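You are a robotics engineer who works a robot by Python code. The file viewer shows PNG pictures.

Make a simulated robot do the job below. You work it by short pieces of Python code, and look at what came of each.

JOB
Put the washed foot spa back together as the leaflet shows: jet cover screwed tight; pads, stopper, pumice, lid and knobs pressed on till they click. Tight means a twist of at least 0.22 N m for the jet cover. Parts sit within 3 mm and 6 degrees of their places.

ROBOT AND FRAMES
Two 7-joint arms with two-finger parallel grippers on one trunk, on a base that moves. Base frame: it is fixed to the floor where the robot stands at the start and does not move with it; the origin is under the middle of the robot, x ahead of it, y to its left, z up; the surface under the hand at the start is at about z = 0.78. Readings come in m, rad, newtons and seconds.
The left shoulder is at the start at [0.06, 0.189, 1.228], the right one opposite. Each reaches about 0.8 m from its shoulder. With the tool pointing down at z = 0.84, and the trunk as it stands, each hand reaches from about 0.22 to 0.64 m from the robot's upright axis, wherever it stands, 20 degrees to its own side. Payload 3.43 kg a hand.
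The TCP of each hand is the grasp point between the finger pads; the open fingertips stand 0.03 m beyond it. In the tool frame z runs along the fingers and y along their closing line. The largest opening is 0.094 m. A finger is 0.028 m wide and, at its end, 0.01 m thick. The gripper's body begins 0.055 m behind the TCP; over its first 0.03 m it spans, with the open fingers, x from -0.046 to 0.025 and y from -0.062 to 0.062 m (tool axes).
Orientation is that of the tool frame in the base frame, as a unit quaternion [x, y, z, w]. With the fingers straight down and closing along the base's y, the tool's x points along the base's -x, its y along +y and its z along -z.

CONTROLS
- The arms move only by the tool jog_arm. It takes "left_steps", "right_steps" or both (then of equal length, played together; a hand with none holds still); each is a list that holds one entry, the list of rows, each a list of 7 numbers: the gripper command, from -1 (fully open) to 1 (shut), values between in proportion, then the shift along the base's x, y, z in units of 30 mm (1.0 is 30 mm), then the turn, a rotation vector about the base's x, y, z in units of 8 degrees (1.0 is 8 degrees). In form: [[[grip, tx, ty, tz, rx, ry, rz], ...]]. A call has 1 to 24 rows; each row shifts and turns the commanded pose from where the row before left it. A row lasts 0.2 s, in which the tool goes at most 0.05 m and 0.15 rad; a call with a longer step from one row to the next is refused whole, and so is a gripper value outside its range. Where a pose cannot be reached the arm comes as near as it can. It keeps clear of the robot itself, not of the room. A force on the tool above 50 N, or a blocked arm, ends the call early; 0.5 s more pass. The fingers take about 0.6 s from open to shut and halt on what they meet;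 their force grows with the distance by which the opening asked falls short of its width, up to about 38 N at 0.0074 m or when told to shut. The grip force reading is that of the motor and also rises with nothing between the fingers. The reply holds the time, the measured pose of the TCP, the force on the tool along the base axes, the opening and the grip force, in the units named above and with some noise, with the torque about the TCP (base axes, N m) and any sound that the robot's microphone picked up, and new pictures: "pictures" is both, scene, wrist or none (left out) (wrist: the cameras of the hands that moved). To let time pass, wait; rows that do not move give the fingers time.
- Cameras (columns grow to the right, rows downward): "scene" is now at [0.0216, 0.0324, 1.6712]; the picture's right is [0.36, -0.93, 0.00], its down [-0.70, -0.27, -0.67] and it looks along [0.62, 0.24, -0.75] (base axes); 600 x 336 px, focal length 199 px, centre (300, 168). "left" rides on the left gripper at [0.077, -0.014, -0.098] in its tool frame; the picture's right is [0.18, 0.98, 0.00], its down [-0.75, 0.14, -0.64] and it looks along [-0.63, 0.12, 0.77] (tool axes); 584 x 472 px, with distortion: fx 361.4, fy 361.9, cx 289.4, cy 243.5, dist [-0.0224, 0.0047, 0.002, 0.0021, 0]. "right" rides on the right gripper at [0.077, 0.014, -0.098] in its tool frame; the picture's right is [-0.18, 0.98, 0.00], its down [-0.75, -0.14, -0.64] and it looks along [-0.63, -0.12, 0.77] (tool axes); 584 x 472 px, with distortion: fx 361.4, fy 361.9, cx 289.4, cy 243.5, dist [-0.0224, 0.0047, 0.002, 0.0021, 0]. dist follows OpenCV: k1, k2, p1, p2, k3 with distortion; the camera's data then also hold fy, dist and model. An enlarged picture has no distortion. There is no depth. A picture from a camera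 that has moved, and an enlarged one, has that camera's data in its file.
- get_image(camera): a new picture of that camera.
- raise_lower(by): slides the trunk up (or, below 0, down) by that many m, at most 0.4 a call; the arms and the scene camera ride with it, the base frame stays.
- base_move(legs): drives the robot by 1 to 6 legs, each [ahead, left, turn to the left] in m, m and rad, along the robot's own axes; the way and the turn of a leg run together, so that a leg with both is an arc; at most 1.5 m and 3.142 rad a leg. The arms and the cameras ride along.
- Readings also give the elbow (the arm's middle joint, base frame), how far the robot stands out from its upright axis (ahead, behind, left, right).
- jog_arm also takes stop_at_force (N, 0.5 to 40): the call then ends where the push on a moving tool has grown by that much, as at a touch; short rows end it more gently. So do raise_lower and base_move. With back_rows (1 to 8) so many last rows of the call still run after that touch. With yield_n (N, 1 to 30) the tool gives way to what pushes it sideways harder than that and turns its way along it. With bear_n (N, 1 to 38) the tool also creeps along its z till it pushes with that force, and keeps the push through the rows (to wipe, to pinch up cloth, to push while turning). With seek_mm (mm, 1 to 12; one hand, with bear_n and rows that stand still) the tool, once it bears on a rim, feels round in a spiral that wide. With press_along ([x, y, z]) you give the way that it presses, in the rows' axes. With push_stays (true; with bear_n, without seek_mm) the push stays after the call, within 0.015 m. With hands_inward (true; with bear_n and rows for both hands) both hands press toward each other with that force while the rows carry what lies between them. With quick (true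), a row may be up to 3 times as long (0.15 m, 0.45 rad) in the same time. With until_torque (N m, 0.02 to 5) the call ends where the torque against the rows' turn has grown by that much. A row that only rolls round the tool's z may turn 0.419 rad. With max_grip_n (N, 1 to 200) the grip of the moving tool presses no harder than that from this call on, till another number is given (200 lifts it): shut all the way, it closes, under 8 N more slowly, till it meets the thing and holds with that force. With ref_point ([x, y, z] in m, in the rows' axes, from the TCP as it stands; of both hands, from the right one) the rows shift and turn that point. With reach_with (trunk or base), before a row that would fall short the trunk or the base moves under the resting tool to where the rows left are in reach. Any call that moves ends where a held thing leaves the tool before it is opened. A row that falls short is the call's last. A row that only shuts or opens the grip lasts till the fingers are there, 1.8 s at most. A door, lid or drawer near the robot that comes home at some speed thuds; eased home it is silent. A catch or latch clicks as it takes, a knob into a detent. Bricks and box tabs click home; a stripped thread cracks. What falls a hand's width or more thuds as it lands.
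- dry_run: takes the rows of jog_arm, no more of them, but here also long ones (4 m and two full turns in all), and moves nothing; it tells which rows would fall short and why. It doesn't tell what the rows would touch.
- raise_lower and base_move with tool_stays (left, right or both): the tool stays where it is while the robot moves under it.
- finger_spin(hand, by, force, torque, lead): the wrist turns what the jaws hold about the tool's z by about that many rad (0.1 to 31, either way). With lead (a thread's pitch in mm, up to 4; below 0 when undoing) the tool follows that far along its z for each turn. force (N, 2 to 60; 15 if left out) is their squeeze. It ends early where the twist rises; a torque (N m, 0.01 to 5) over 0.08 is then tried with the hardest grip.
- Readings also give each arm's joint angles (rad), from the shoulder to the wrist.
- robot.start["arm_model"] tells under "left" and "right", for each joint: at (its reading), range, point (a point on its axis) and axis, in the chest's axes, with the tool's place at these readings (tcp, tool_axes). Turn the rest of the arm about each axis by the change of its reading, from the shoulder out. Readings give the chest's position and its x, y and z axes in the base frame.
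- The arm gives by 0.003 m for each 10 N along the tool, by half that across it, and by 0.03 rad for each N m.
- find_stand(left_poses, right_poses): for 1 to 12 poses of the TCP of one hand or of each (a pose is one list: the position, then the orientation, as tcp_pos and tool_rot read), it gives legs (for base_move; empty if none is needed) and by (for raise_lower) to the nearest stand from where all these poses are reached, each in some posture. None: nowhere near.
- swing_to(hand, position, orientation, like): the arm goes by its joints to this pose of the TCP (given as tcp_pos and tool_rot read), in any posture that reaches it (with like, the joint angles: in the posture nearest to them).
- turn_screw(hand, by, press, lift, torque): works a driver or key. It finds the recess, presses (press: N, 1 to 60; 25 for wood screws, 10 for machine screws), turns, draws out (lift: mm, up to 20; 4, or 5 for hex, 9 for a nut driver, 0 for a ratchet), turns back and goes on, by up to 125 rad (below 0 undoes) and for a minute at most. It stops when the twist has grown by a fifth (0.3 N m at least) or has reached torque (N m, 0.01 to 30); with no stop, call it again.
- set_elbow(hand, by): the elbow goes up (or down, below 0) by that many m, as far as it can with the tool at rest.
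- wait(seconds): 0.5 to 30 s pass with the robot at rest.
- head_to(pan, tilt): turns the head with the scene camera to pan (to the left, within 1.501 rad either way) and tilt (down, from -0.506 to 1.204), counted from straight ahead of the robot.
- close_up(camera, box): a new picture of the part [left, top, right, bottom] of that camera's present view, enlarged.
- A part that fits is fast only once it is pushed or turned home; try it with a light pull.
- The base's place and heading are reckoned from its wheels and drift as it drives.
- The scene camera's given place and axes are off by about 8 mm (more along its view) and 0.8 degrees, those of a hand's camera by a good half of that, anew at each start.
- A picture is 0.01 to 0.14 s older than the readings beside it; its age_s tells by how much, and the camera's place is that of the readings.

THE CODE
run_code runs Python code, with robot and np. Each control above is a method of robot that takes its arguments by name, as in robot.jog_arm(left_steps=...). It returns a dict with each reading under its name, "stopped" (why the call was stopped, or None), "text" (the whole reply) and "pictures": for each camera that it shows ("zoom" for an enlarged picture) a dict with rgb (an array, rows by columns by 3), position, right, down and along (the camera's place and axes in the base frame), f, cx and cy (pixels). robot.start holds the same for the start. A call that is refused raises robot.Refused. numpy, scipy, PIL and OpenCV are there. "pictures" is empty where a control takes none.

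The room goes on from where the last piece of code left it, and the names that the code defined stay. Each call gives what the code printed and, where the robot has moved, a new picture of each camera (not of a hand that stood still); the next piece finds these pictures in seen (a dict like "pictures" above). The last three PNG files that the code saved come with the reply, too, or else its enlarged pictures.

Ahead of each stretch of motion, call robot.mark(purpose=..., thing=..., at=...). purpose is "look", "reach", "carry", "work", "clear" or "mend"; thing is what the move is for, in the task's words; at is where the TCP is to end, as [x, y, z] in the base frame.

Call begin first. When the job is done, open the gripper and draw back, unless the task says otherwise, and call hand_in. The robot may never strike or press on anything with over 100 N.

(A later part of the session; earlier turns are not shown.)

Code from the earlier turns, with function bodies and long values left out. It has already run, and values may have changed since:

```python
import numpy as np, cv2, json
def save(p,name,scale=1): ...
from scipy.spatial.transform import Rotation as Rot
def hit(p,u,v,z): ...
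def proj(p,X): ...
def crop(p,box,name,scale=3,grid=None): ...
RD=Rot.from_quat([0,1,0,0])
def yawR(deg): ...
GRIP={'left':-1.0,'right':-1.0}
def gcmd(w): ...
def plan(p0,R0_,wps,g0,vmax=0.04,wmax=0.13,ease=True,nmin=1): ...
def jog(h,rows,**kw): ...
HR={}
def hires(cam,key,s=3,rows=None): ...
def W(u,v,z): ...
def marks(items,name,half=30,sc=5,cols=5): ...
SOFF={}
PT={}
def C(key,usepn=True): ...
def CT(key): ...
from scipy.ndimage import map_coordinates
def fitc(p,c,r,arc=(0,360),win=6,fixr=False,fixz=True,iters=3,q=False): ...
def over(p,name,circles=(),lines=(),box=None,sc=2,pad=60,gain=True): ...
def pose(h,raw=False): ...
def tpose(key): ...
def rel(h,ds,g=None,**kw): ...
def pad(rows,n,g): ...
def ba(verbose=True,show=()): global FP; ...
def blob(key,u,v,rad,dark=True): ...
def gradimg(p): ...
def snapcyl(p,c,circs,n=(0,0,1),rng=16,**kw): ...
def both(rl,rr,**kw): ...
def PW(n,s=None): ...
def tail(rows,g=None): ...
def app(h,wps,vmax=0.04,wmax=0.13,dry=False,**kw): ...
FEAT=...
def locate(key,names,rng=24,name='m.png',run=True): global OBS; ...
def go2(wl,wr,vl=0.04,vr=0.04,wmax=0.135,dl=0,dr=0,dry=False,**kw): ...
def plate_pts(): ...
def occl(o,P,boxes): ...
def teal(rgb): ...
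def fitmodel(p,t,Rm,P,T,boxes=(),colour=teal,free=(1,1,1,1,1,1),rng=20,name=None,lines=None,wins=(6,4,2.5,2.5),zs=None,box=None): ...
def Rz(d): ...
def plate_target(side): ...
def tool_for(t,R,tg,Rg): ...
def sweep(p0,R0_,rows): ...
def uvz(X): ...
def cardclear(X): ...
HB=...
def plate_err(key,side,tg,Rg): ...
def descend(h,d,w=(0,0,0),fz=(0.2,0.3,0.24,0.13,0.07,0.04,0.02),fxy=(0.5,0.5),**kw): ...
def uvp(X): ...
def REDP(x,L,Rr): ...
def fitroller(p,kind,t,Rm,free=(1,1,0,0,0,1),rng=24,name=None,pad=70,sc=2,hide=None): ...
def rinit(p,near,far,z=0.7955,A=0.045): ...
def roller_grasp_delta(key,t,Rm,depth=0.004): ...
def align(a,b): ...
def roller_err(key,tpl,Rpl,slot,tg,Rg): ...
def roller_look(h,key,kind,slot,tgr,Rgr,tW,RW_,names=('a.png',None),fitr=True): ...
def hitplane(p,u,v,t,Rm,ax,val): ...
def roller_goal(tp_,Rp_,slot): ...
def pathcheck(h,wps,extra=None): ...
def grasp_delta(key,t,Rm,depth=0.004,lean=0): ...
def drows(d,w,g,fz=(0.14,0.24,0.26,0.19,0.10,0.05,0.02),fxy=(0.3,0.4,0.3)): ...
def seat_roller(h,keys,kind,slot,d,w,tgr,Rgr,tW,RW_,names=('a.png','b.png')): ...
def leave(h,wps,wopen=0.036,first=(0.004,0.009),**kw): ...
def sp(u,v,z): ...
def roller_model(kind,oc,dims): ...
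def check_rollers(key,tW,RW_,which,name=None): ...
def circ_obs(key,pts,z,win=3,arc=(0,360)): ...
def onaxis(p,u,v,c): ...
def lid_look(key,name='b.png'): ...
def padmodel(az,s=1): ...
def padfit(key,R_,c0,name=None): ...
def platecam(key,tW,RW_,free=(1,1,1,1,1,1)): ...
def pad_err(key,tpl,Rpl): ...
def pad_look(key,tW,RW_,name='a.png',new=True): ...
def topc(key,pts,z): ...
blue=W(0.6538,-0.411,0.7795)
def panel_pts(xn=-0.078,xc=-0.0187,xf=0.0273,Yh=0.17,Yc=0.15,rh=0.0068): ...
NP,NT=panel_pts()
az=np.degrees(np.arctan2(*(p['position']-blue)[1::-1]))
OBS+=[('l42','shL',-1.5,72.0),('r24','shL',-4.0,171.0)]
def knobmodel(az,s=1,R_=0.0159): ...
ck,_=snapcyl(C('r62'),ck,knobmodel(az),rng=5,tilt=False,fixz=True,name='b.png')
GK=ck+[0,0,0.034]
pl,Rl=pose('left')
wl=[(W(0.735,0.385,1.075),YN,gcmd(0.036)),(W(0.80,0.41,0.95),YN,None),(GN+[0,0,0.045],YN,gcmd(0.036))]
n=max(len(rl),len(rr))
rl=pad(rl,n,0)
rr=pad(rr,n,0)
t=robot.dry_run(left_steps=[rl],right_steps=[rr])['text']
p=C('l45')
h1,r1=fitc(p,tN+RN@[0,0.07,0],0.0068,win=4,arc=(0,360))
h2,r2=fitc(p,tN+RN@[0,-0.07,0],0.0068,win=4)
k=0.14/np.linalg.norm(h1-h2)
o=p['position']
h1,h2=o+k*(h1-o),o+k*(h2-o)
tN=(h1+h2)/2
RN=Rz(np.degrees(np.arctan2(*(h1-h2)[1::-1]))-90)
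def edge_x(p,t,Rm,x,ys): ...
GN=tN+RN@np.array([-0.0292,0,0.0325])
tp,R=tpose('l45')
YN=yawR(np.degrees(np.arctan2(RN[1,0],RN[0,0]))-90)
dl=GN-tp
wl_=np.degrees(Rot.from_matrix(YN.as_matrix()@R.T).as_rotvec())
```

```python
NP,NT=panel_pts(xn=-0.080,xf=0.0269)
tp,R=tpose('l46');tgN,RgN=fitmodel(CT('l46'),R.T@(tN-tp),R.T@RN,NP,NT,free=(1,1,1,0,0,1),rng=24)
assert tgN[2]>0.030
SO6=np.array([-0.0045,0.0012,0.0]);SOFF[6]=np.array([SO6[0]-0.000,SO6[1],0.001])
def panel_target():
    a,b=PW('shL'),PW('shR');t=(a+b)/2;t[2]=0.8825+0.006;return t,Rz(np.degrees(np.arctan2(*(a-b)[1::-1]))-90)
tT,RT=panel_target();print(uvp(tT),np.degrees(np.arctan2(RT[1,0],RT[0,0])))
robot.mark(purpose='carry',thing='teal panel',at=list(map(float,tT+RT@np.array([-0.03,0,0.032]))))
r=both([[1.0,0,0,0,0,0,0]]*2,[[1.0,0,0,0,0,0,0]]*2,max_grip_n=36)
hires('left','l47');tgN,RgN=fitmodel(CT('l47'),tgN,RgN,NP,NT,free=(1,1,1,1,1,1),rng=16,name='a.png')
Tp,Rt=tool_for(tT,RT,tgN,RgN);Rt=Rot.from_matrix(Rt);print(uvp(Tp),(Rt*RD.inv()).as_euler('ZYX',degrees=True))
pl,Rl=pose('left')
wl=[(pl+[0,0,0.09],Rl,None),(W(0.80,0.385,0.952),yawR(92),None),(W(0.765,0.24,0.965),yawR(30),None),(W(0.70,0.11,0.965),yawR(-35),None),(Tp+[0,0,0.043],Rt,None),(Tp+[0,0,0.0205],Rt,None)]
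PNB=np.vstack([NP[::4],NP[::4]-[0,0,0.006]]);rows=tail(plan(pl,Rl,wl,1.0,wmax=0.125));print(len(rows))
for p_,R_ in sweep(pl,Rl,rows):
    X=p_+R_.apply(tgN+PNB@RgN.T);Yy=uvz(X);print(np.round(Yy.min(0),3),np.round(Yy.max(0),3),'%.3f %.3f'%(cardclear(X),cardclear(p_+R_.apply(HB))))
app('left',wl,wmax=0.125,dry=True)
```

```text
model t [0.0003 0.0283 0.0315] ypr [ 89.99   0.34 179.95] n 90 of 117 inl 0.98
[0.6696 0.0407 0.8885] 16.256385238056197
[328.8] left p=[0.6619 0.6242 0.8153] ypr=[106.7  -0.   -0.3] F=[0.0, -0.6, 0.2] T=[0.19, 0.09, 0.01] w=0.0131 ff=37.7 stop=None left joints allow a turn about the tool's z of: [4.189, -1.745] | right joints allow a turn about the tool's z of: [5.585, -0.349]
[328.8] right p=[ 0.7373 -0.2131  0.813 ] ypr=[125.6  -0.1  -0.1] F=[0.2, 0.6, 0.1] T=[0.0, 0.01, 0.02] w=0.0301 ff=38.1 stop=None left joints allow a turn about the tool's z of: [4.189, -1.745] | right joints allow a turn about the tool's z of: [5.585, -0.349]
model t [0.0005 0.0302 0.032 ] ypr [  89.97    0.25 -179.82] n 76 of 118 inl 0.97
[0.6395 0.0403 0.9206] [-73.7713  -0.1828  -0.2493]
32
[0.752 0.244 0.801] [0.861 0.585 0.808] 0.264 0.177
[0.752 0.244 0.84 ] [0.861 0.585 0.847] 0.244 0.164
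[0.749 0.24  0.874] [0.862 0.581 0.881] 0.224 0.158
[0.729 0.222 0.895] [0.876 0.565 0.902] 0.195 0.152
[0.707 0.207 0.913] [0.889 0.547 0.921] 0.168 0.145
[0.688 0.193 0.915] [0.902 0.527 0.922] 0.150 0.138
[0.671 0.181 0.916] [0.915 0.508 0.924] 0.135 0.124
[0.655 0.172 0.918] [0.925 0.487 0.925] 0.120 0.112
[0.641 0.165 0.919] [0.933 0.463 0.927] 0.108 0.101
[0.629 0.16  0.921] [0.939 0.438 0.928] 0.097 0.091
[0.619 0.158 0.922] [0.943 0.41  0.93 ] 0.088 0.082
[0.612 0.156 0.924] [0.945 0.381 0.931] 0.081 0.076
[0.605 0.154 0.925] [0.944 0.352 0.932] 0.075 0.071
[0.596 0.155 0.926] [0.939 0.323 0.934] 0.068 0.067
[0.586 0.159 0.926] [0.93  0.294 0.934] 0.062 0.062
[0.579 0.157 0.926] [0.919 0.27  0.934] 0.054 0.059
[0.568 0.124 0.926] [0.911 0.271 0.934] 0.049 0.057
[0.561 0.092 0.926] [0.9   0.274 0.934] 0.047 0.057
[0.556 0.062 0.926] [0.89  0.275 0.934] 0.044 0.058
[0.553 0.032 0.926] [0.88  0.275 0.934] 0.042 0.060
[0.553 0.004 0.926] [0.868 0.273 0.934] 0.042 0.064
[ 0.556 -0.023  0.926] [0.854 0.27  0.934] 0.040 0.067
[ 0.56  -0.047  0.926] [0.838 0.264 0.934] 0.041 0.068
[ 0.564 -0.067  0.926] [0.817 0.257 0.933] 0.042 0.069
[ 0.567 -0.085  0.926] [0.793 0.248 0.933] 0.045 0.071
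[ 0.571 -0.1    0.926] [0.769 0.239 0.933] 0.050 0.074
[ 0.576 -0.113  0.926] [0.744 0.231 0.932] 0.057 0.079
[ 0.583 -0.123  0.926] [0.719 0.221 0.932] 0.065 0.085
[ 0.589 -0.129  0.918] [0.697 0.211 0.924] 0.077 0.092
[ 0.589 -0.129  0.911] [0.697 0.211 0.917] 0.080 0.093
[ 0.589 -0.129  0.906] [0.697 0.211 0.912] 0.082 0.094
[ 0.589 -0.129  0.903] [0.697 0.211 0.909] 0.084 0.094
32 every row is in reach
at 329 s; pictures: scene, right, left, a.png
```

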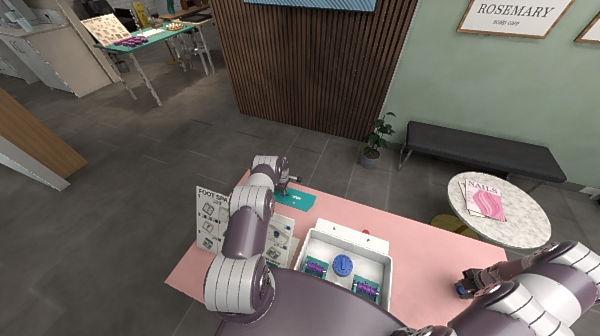

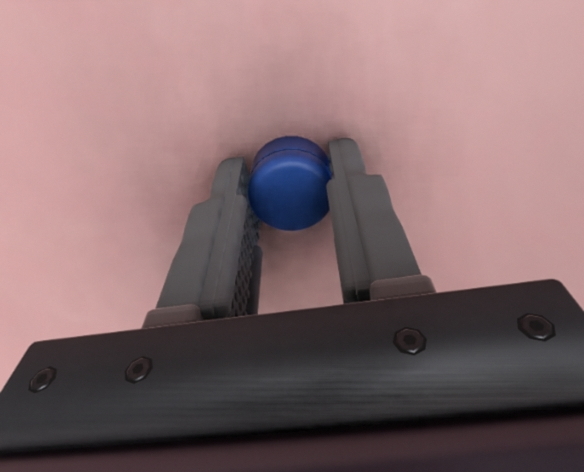

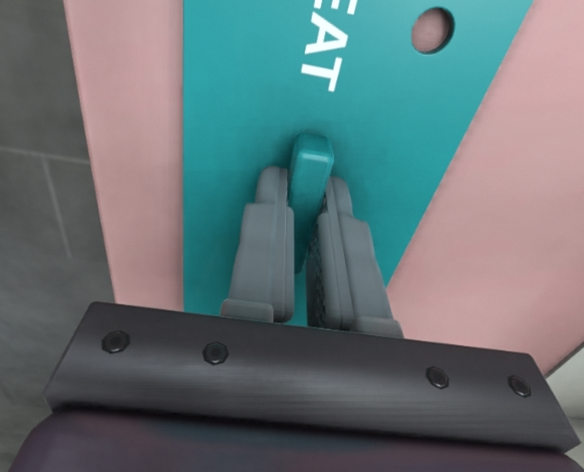

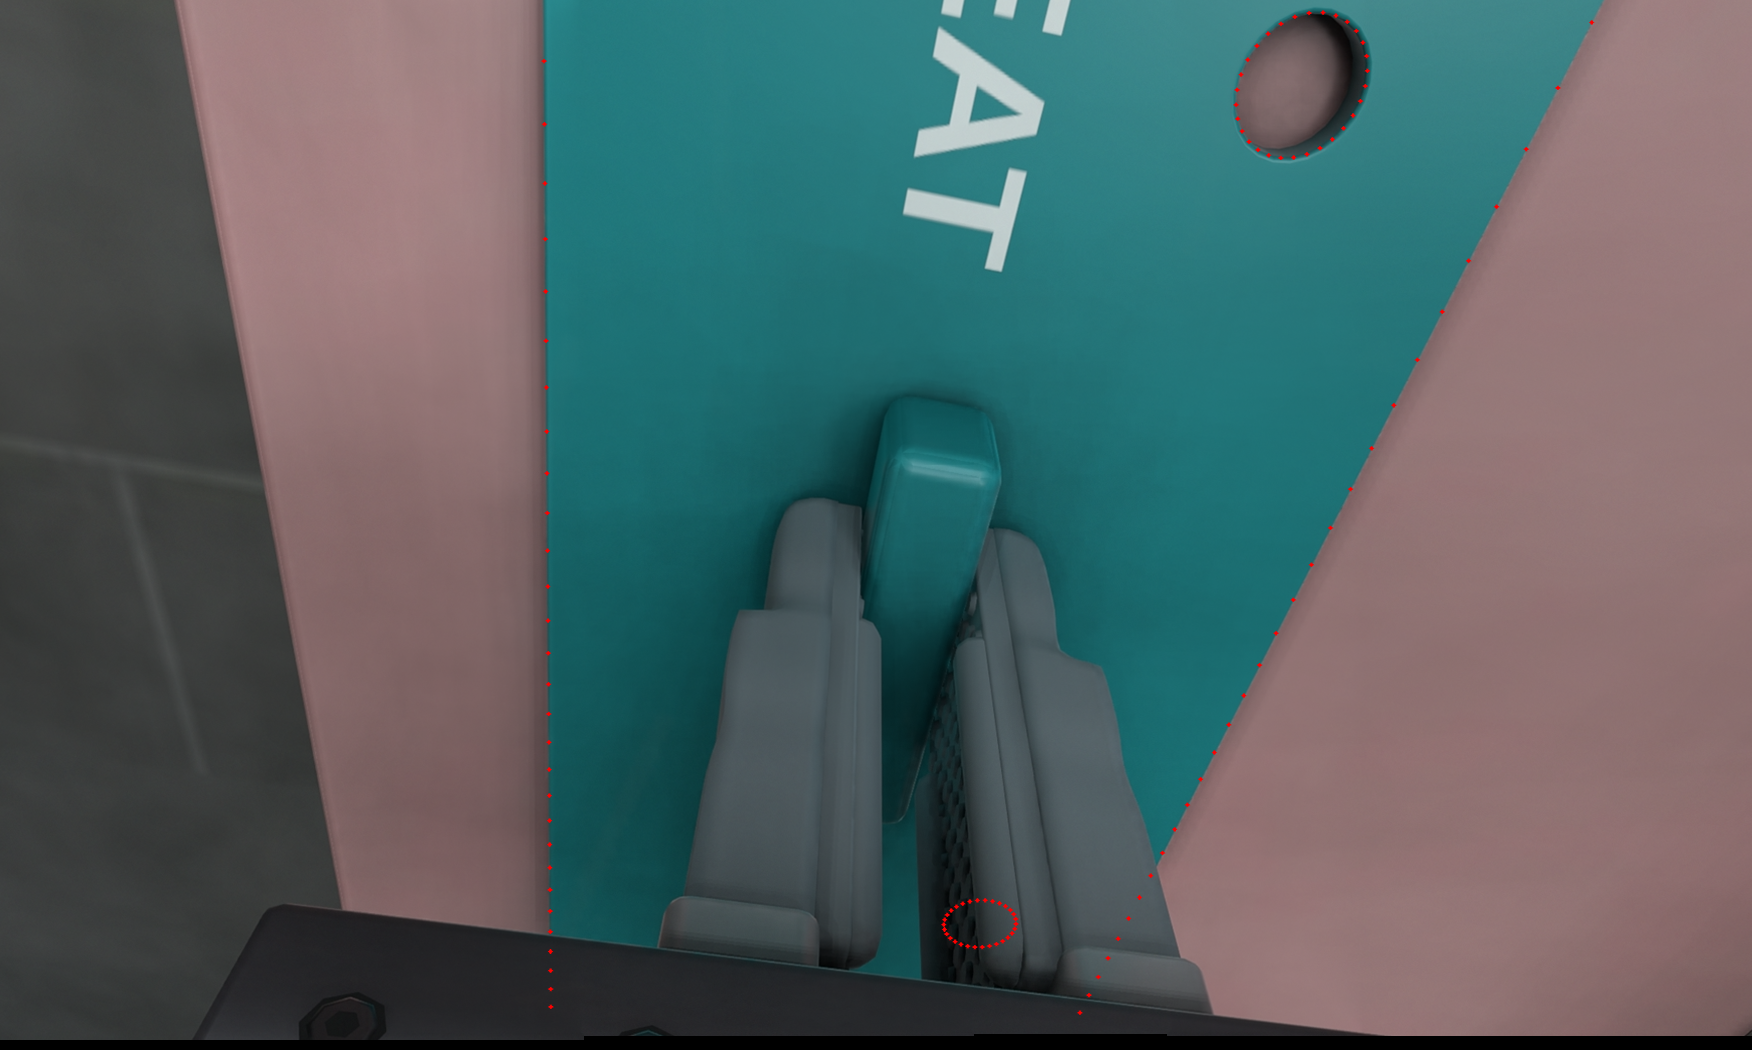

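```python
wl[-1]=(Tp+[0,0,0.0225],Rt,None);pr,Rr_=pose('right')
wr=[(pr+[0,0,0.04],Rr_,None),(W(0.66,-0.36,0.91),yawR(133),None),(W(0.665,-0.28,0.945),yawR(145),None)]
r=go2(wl,wr,vr=0.025,wmax=0.135)
hires('left','l48');tgN,RgN=fitmodel(CT('l48'),tgN,RgN,NP,NT,free=(1,1,1,1,1,1),rng=10,name='a.png')
for n in list(FEAT)+['shL','shR']:
    if n in PT: print(n,np.round(proj(C('l48'),PW(n))[0]),end='; ')
```

```text
[334.2] left p=[0.6255 0.2641 0.9649] ypr=[-52.3   0.4  -0.2] F=[-0.3, -0.9, -2.6] T=[0.01, 0.0, 0.01] w=0.0131 ff=38.2 stop=None left joints allow a turn about the tool's z of: [2.269, -3.665] | right joints allow a turn about the tool's z of: [5.76, -0.349]
[334.2] right p=[ 0.7162 -0.0869  0.9449] ypr=[145.1  -0.1   0.1] F=[-0.4, 1.2, 0.3] T=[0.01, 0.01, -0.01] w=0.0301 ff=37.8 stop=None left joints allow a turn about the tool's z of: [2.269, -3.665] | right joints allow a turn about the tool's z of: [5.76, -0.349]
[335.9] left p=[0.603  0.2161 0.9438] ypr=[-74.1   0.1  -0.5] F=[-0.1, -0.3, -1.1] T=[0.02, -0.02, 0.05] w=0.0131 ff=38.4 stop=None left joints allow a turn about the tool's z of: [1.92, -3.84] | right joints allow a turn about the tool's z of: [5.76, -0.349]
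[335.9] right p=[ 0.7161 -0.0872  0.9449] ypr=[145.1  -0.1   0.1] F=[-0.6, 0.9, 0.5] T=[0.01, -0.02, -0.01] w=0.0301 ff=38.0 stop=None left joints allow a turn about the tool's z of: [1.92, -3.84] | right joints allow a turn about the tool's z of: [5.76, -0.349]
model t [0.0005 0.0304 0.032 ] ypr [ 90.11  -0.23 179.78] n 74 of 117 inl 0.85
drain [-734.   37.]; btop [-50. 221.]; bring [ 58. 181.]; pegFL [ 354. -436.]; pegFR [443. 643.]; pegNL [-807. -719.]; pegNR [-176.  550.]; k0 [457. 136.]; k1 [546. 162.]; k2 [616. 227.]; k7 [449. 433.]; k8 [384. 382.]; k9 [342. 307.]; k10 [338. 226.]; k11 [379. 161.]; shL [1249.   70.]; shR [971. 872.];
at 336 s; pictures: scene, right, left, a.png
```

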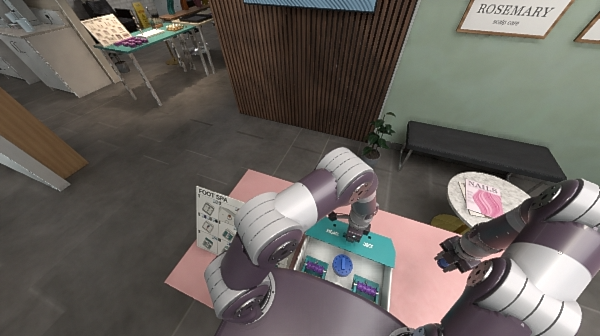

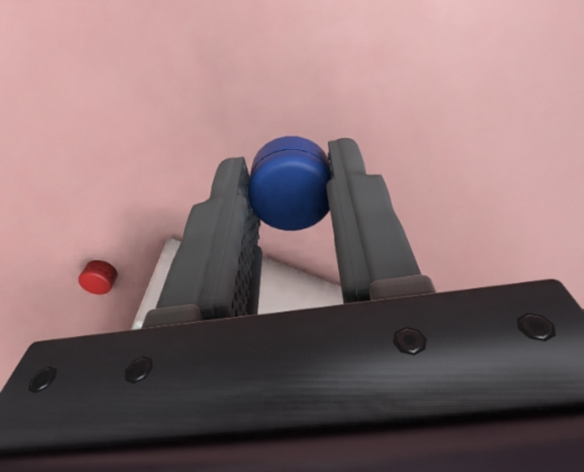

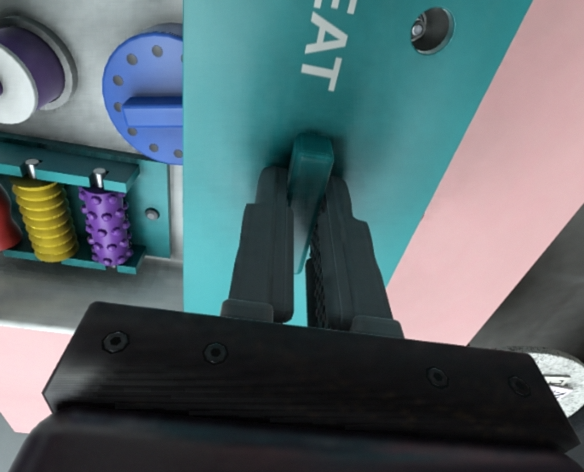

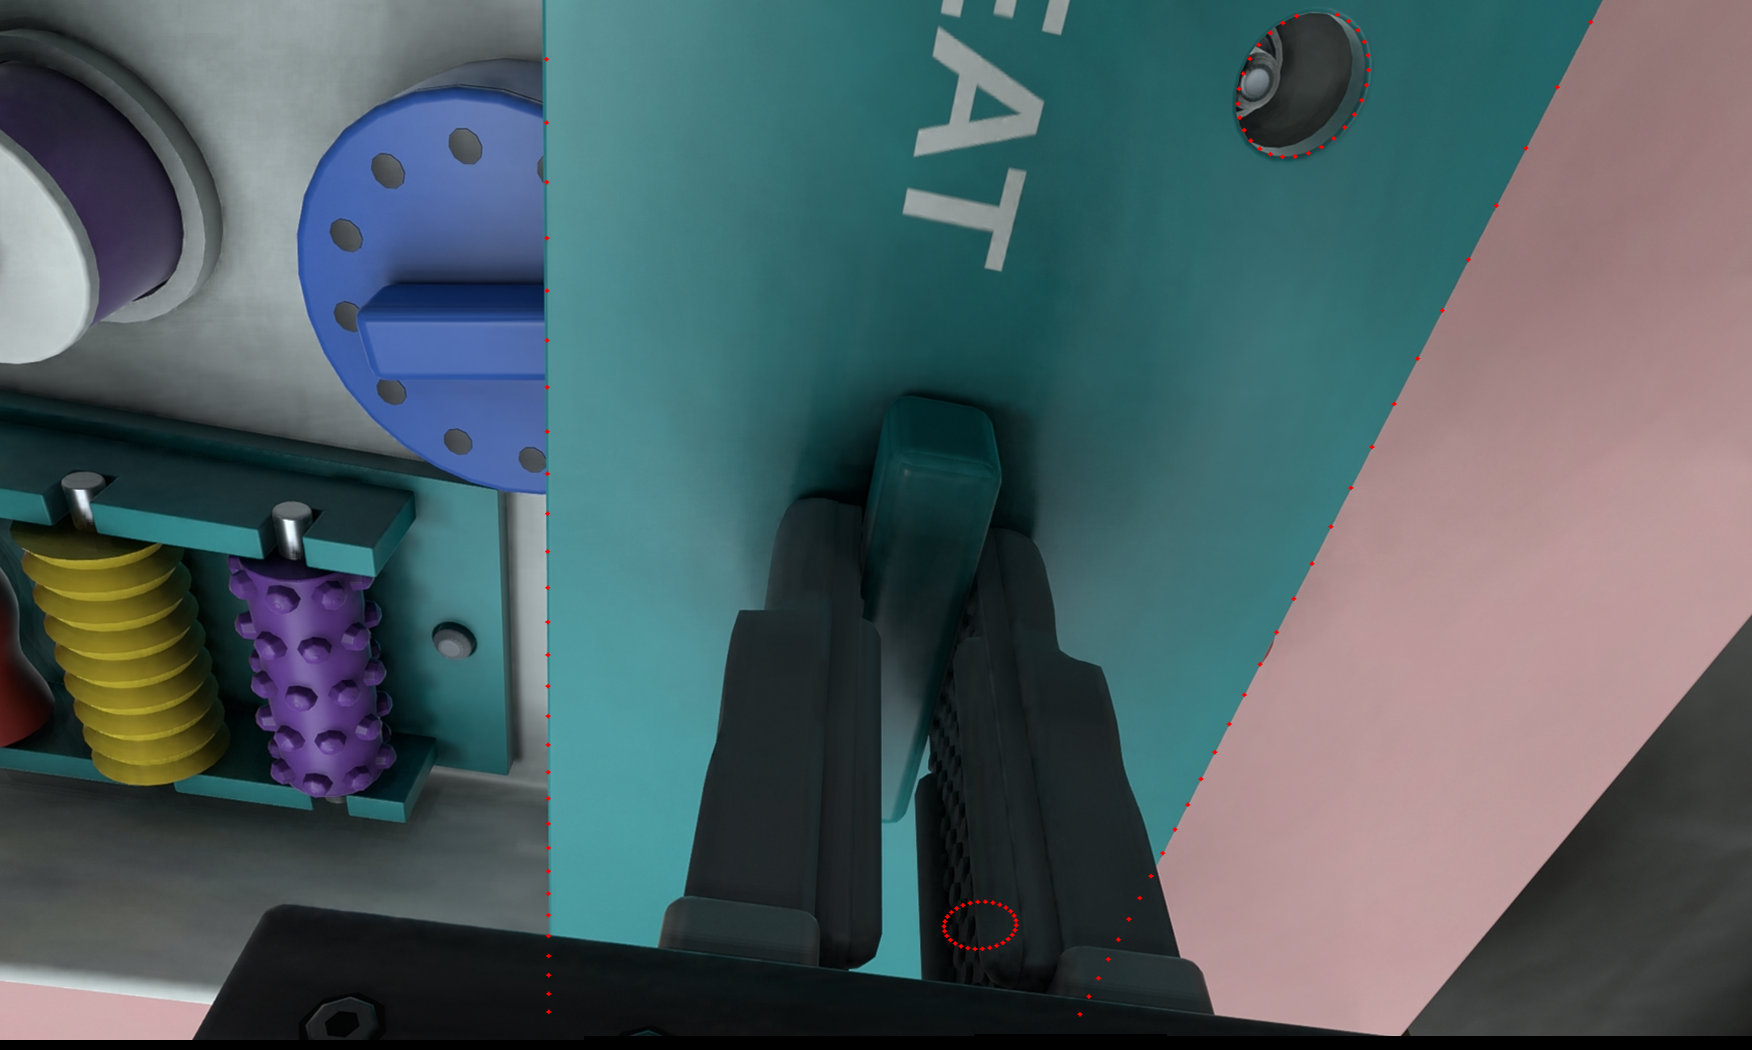

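```python
FEAT['shL']=[(0.0015,0,(0,360)),(0.003,-0.0013,(0,360))];FEAT['shR']=FEAT['shL']
locate('l48',['pegFR','k0','k11','k10','k7'],rng=20,name=None,run=False)
u,v=blob('l48',1256,84,22);print(u,v);OBS+=[('l48','shL',float(u),float(v))]
marks([o[:2]+(round(o[2],1),round(o[3],1)) for o in OBS if o[0]=='l48'],'m.png',half=36,sc=4,cols=6)
ba(show=('shL','shR'))
def panel_err(key):
    tp,R=tpose(key);tT,RT=panel_target();Tp,Rt=tool_for(tT,RT,tgN,RgN)
    d=Tp-tp;w=np.degrees(Rot.from_matrix(Rt@R.T).as_rotvec());print('shift',d,'turn',np.round(w,2))
    for n,y in (('shL',0.07),('shR',-0.07)): print(' ',n,'shaft-hole',PW(n)-(tp+R@(tgN+RgN@np.array([0,y,-0.006]))))
    return d,w
RgN=Rot.from_euler('ZYX',[90.03,0.0,180],degrees=True).as_matrix();tgN,RgN=fitmodel(CT('l48'),tgN,RgN,NP,NT,free=(1,1,1,0,0,1),rng=0)
d,w=panel_err('l48')
```

```text
pegFR [448.7 647.7] shift [5.8 4.6] score 0.040
k0 [465.1 145.7] shift [7.9 9.4] score 0.040
k11 [387.7 170.5] shift [8.3 9.7] score 0.040
k10 [346. 235.] shift [8.2 9.4] score 0.040
k7 [457.6 441.3] shift [8.3 8. ] score 0.040
1254.4856046065258 80.97888675623801
left [ 6.23 -4.55 -3.9   6.55  2.1   2.24] +- [0.28 0.17 0.74 0.91 1.3  0.82]
right [-4.7  -1.67  2.32 -0.8  -4.46  0.03] +- [0.27 0.15 0.74 0.88 1.29 0.83]
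rms 0.37 stands {2: array([ 0.    , -0.0001,  0.0001]), 3: array([ 0.0018, -0.0008, -0.0005]), 4: array([ 0.0014, -0.0005,  0.003 ]), 5: array([-0.001 , -0.0005,  0.0028]), 6: array([-0.0028,  0.0002,  0.0037])}
shR [0.6561 0.1564 0.8974] [0.3 0.3 0.8]
shL [0.6171 0.2907 0.8967] [0.4 0.3 0.8]
pn l48 [ 0.  -0.  -0.   0.1 -0.1 -0. ]
model t [0.0005 0.0303 0.032 ] ypr [ 90.09   0.   180.  ] n 75 of 117 inl 0.83
shift [ 0.0006 -0.002  -0.0234] turn [-0.   -0.47  0.56]
  shL shaft-hole [ 0.0002 -0.0019 -0.0091]
  shR shaft-hole [ 0.0014 -0.0014 -0.008 ]
at 336 s; pictures: m.png
```

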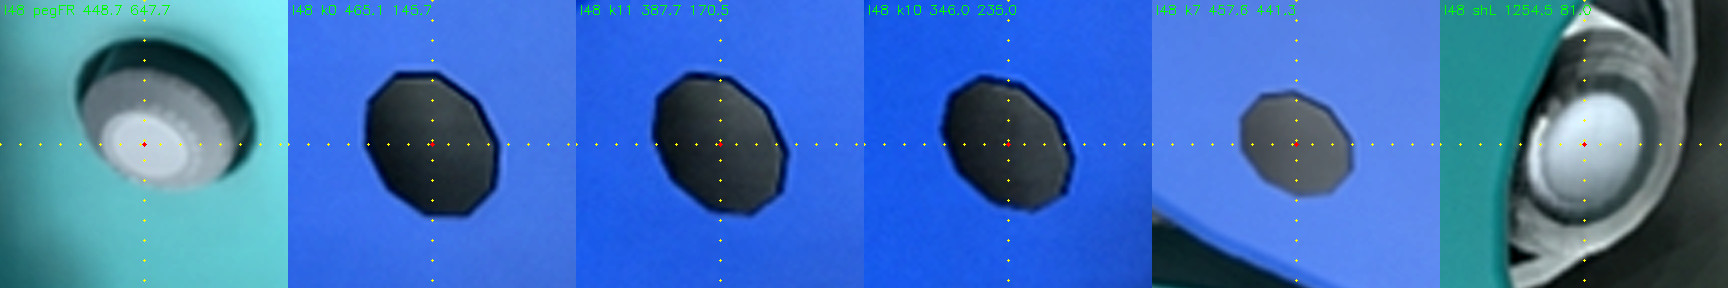

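```python
r=rel('left',[[d[0]*0.7,d[1]*0.7,-0.002,*(w*0.7)],[d[0]*0.3,d[1]*0.3,-0.003,*(w*0.3)],[0,0,-0.004],[0,0,-0.003],[0,0,-0.002],[0,0,-0.0008]],stop_at_force=6)
def panel_look(key,name='a.png'):
    global OBS
    hires('left',key);locate(key,['pegFR','k0','k11','k10','k7'],rng=20,name=None,run=False);ba(verbose=False)
    uv=proj(C(key),PW('shL'))[0];over(C(key),name,[(PW('shL'),0.0015),(PW('shL')-[0,0,0.0013],0.003),(PW('shL')-[0,0,0.0088],0.0047)],sc=4,pad=70)
    fitmodel(CT(key),tgN,RgN,NP,NT,free=(1,1,1,1,1,1),rng=0);return panel_err(key)
d,w=panel_look('l49')
```

```text
[337.3] left p=[0.6039 0.2144 0.9271] ypr=[-73.6  -0.1   0.2] F=[-0.2, -0.6, -1.7] T=[0.01, -0.01, 0.02] w=0.0131 ff=38.4 stop=None left joints allow a turn about the tool's z of: [1.92, -3.84]
pegFR [423.3 672.1] shift [-3.  -0.3] score 0.040
k0 [435.2 146.1] shift [-3.2 -0.9] score 0.040
k11 [351.4 172.1] shift [-3.3 -0.7] score 0.040
k10 [307.  240.9] shift [-3.5 -0.5] score 0.040
k7 [429.9 460.2] shift [-2.3  0.3] score 0.040
a.png box [1172, 0, 1404, 190] sc 4.00
model t [0.0005 0.0303 0.032 ] ypr [ 90.09  -0.13 179.81] n 74 of 117 inl 0.84
shift [ 0.0009  0.0003 -0.0083] turn [0.08 0.23 0.03]
  shL shaft-hole [0.0008 0.0002 0.006 ]
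  shR shaft-hole [0.0008 0.0004 0.0064]
at 337 s; pictures: scene, left, a.png
```

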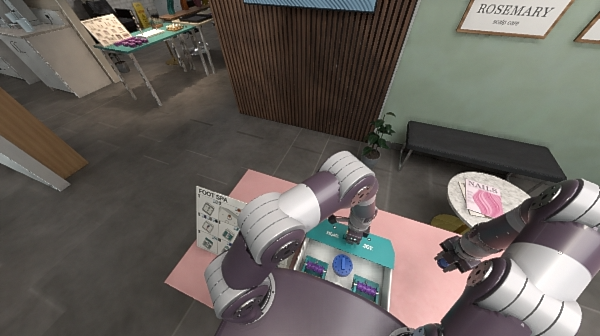

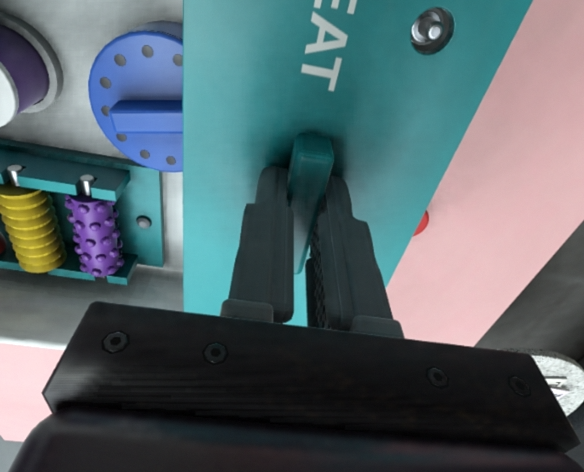

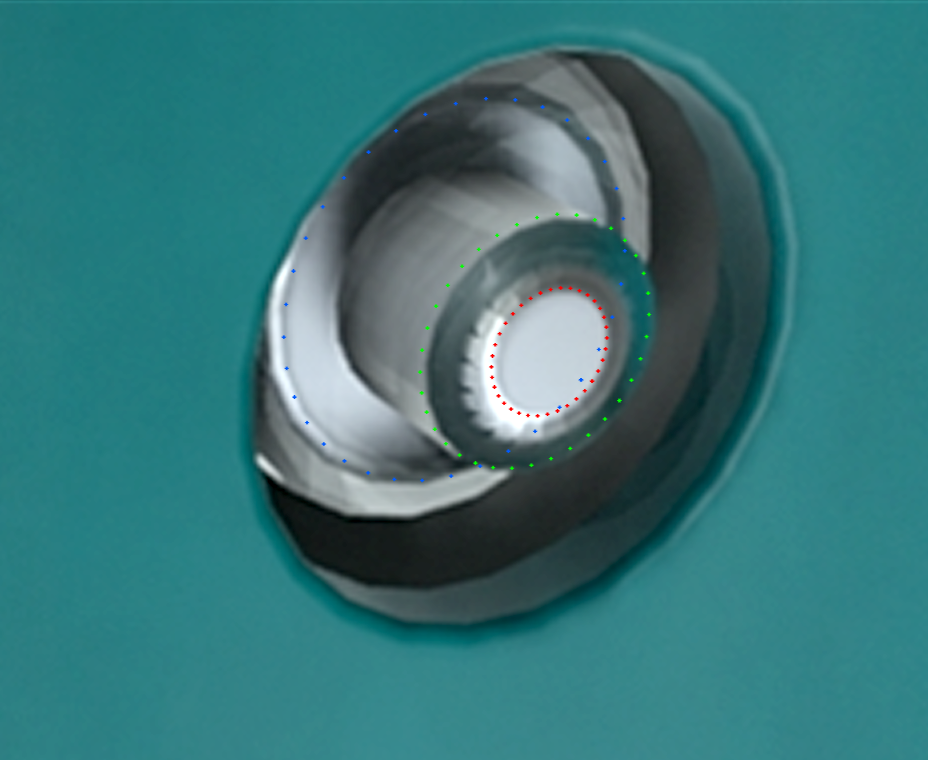

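```python
robot.mark(purpose='work',thing='teal panel',at=list(map(float,pose('left')[0]+d)))
r=rel('left',[[d[0]*0.85,d[1]*0.85,-0.0006,0,w[1]*0.5,0]]+[[0,0,-0.002]]*7,stop_at_force=12)
d,w=panel_look('l50');save(HR['l50'],'b.png')
s=hires('scene','s36');crop(s,(860,600,1260,900),'c.png',scale=3)
```

```text
[339.7] left p=[0.6059 0.215  0.9175] ypr=[-73.6  -0.2  -0. ] F=[-0.6, -0.6, 0.0] T=[-0.21, 0.07, -0.07] w=0.0131 ff=37.1 stop=stopped in row 8 (left hand): the force on the tool changed by as much as was asked; the commanded pose now lies on the row's line, as far along as the tool got left joints allow a turn about the tool's z of: [1.92, -3.84] | stopped in row 8 (left hand): the force on the tool changed by as much as was asked; the commanded pose now lies on the row's line, as far along as the tool got
pegFR [405.1 694.6] shift [-3.7  2.4] score 0.040
k0 [405.9 156.2] shift [-4.6  3.8] score 0.040
k11 [318.9 183.4] shift [-4.6  4. ] score 0.040
k10 [274.  254.8] shift [-4.5  4. ] score 0.040
k7 [406.1 480.7] shift [-3.3  3.7] score 0.040
a.png box [1184, 0, 1423, 201] sc 4.00
model t [0.0005 0.0301 0.032 ] ypr [ 90.15   0.27 179.97] n 76 of 117 inl 0.92
shift [-0.0009  0.0003  0.0019] turn [0.1  0.02 0.1 ]
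  shL shaft-hole [-0.001   0.0003  0.0162]
  shR shaft-hole [-0.0008  0.0005  0.0167]
at 340 s; pictures: scene, left, a.png, b.png, c.png
```

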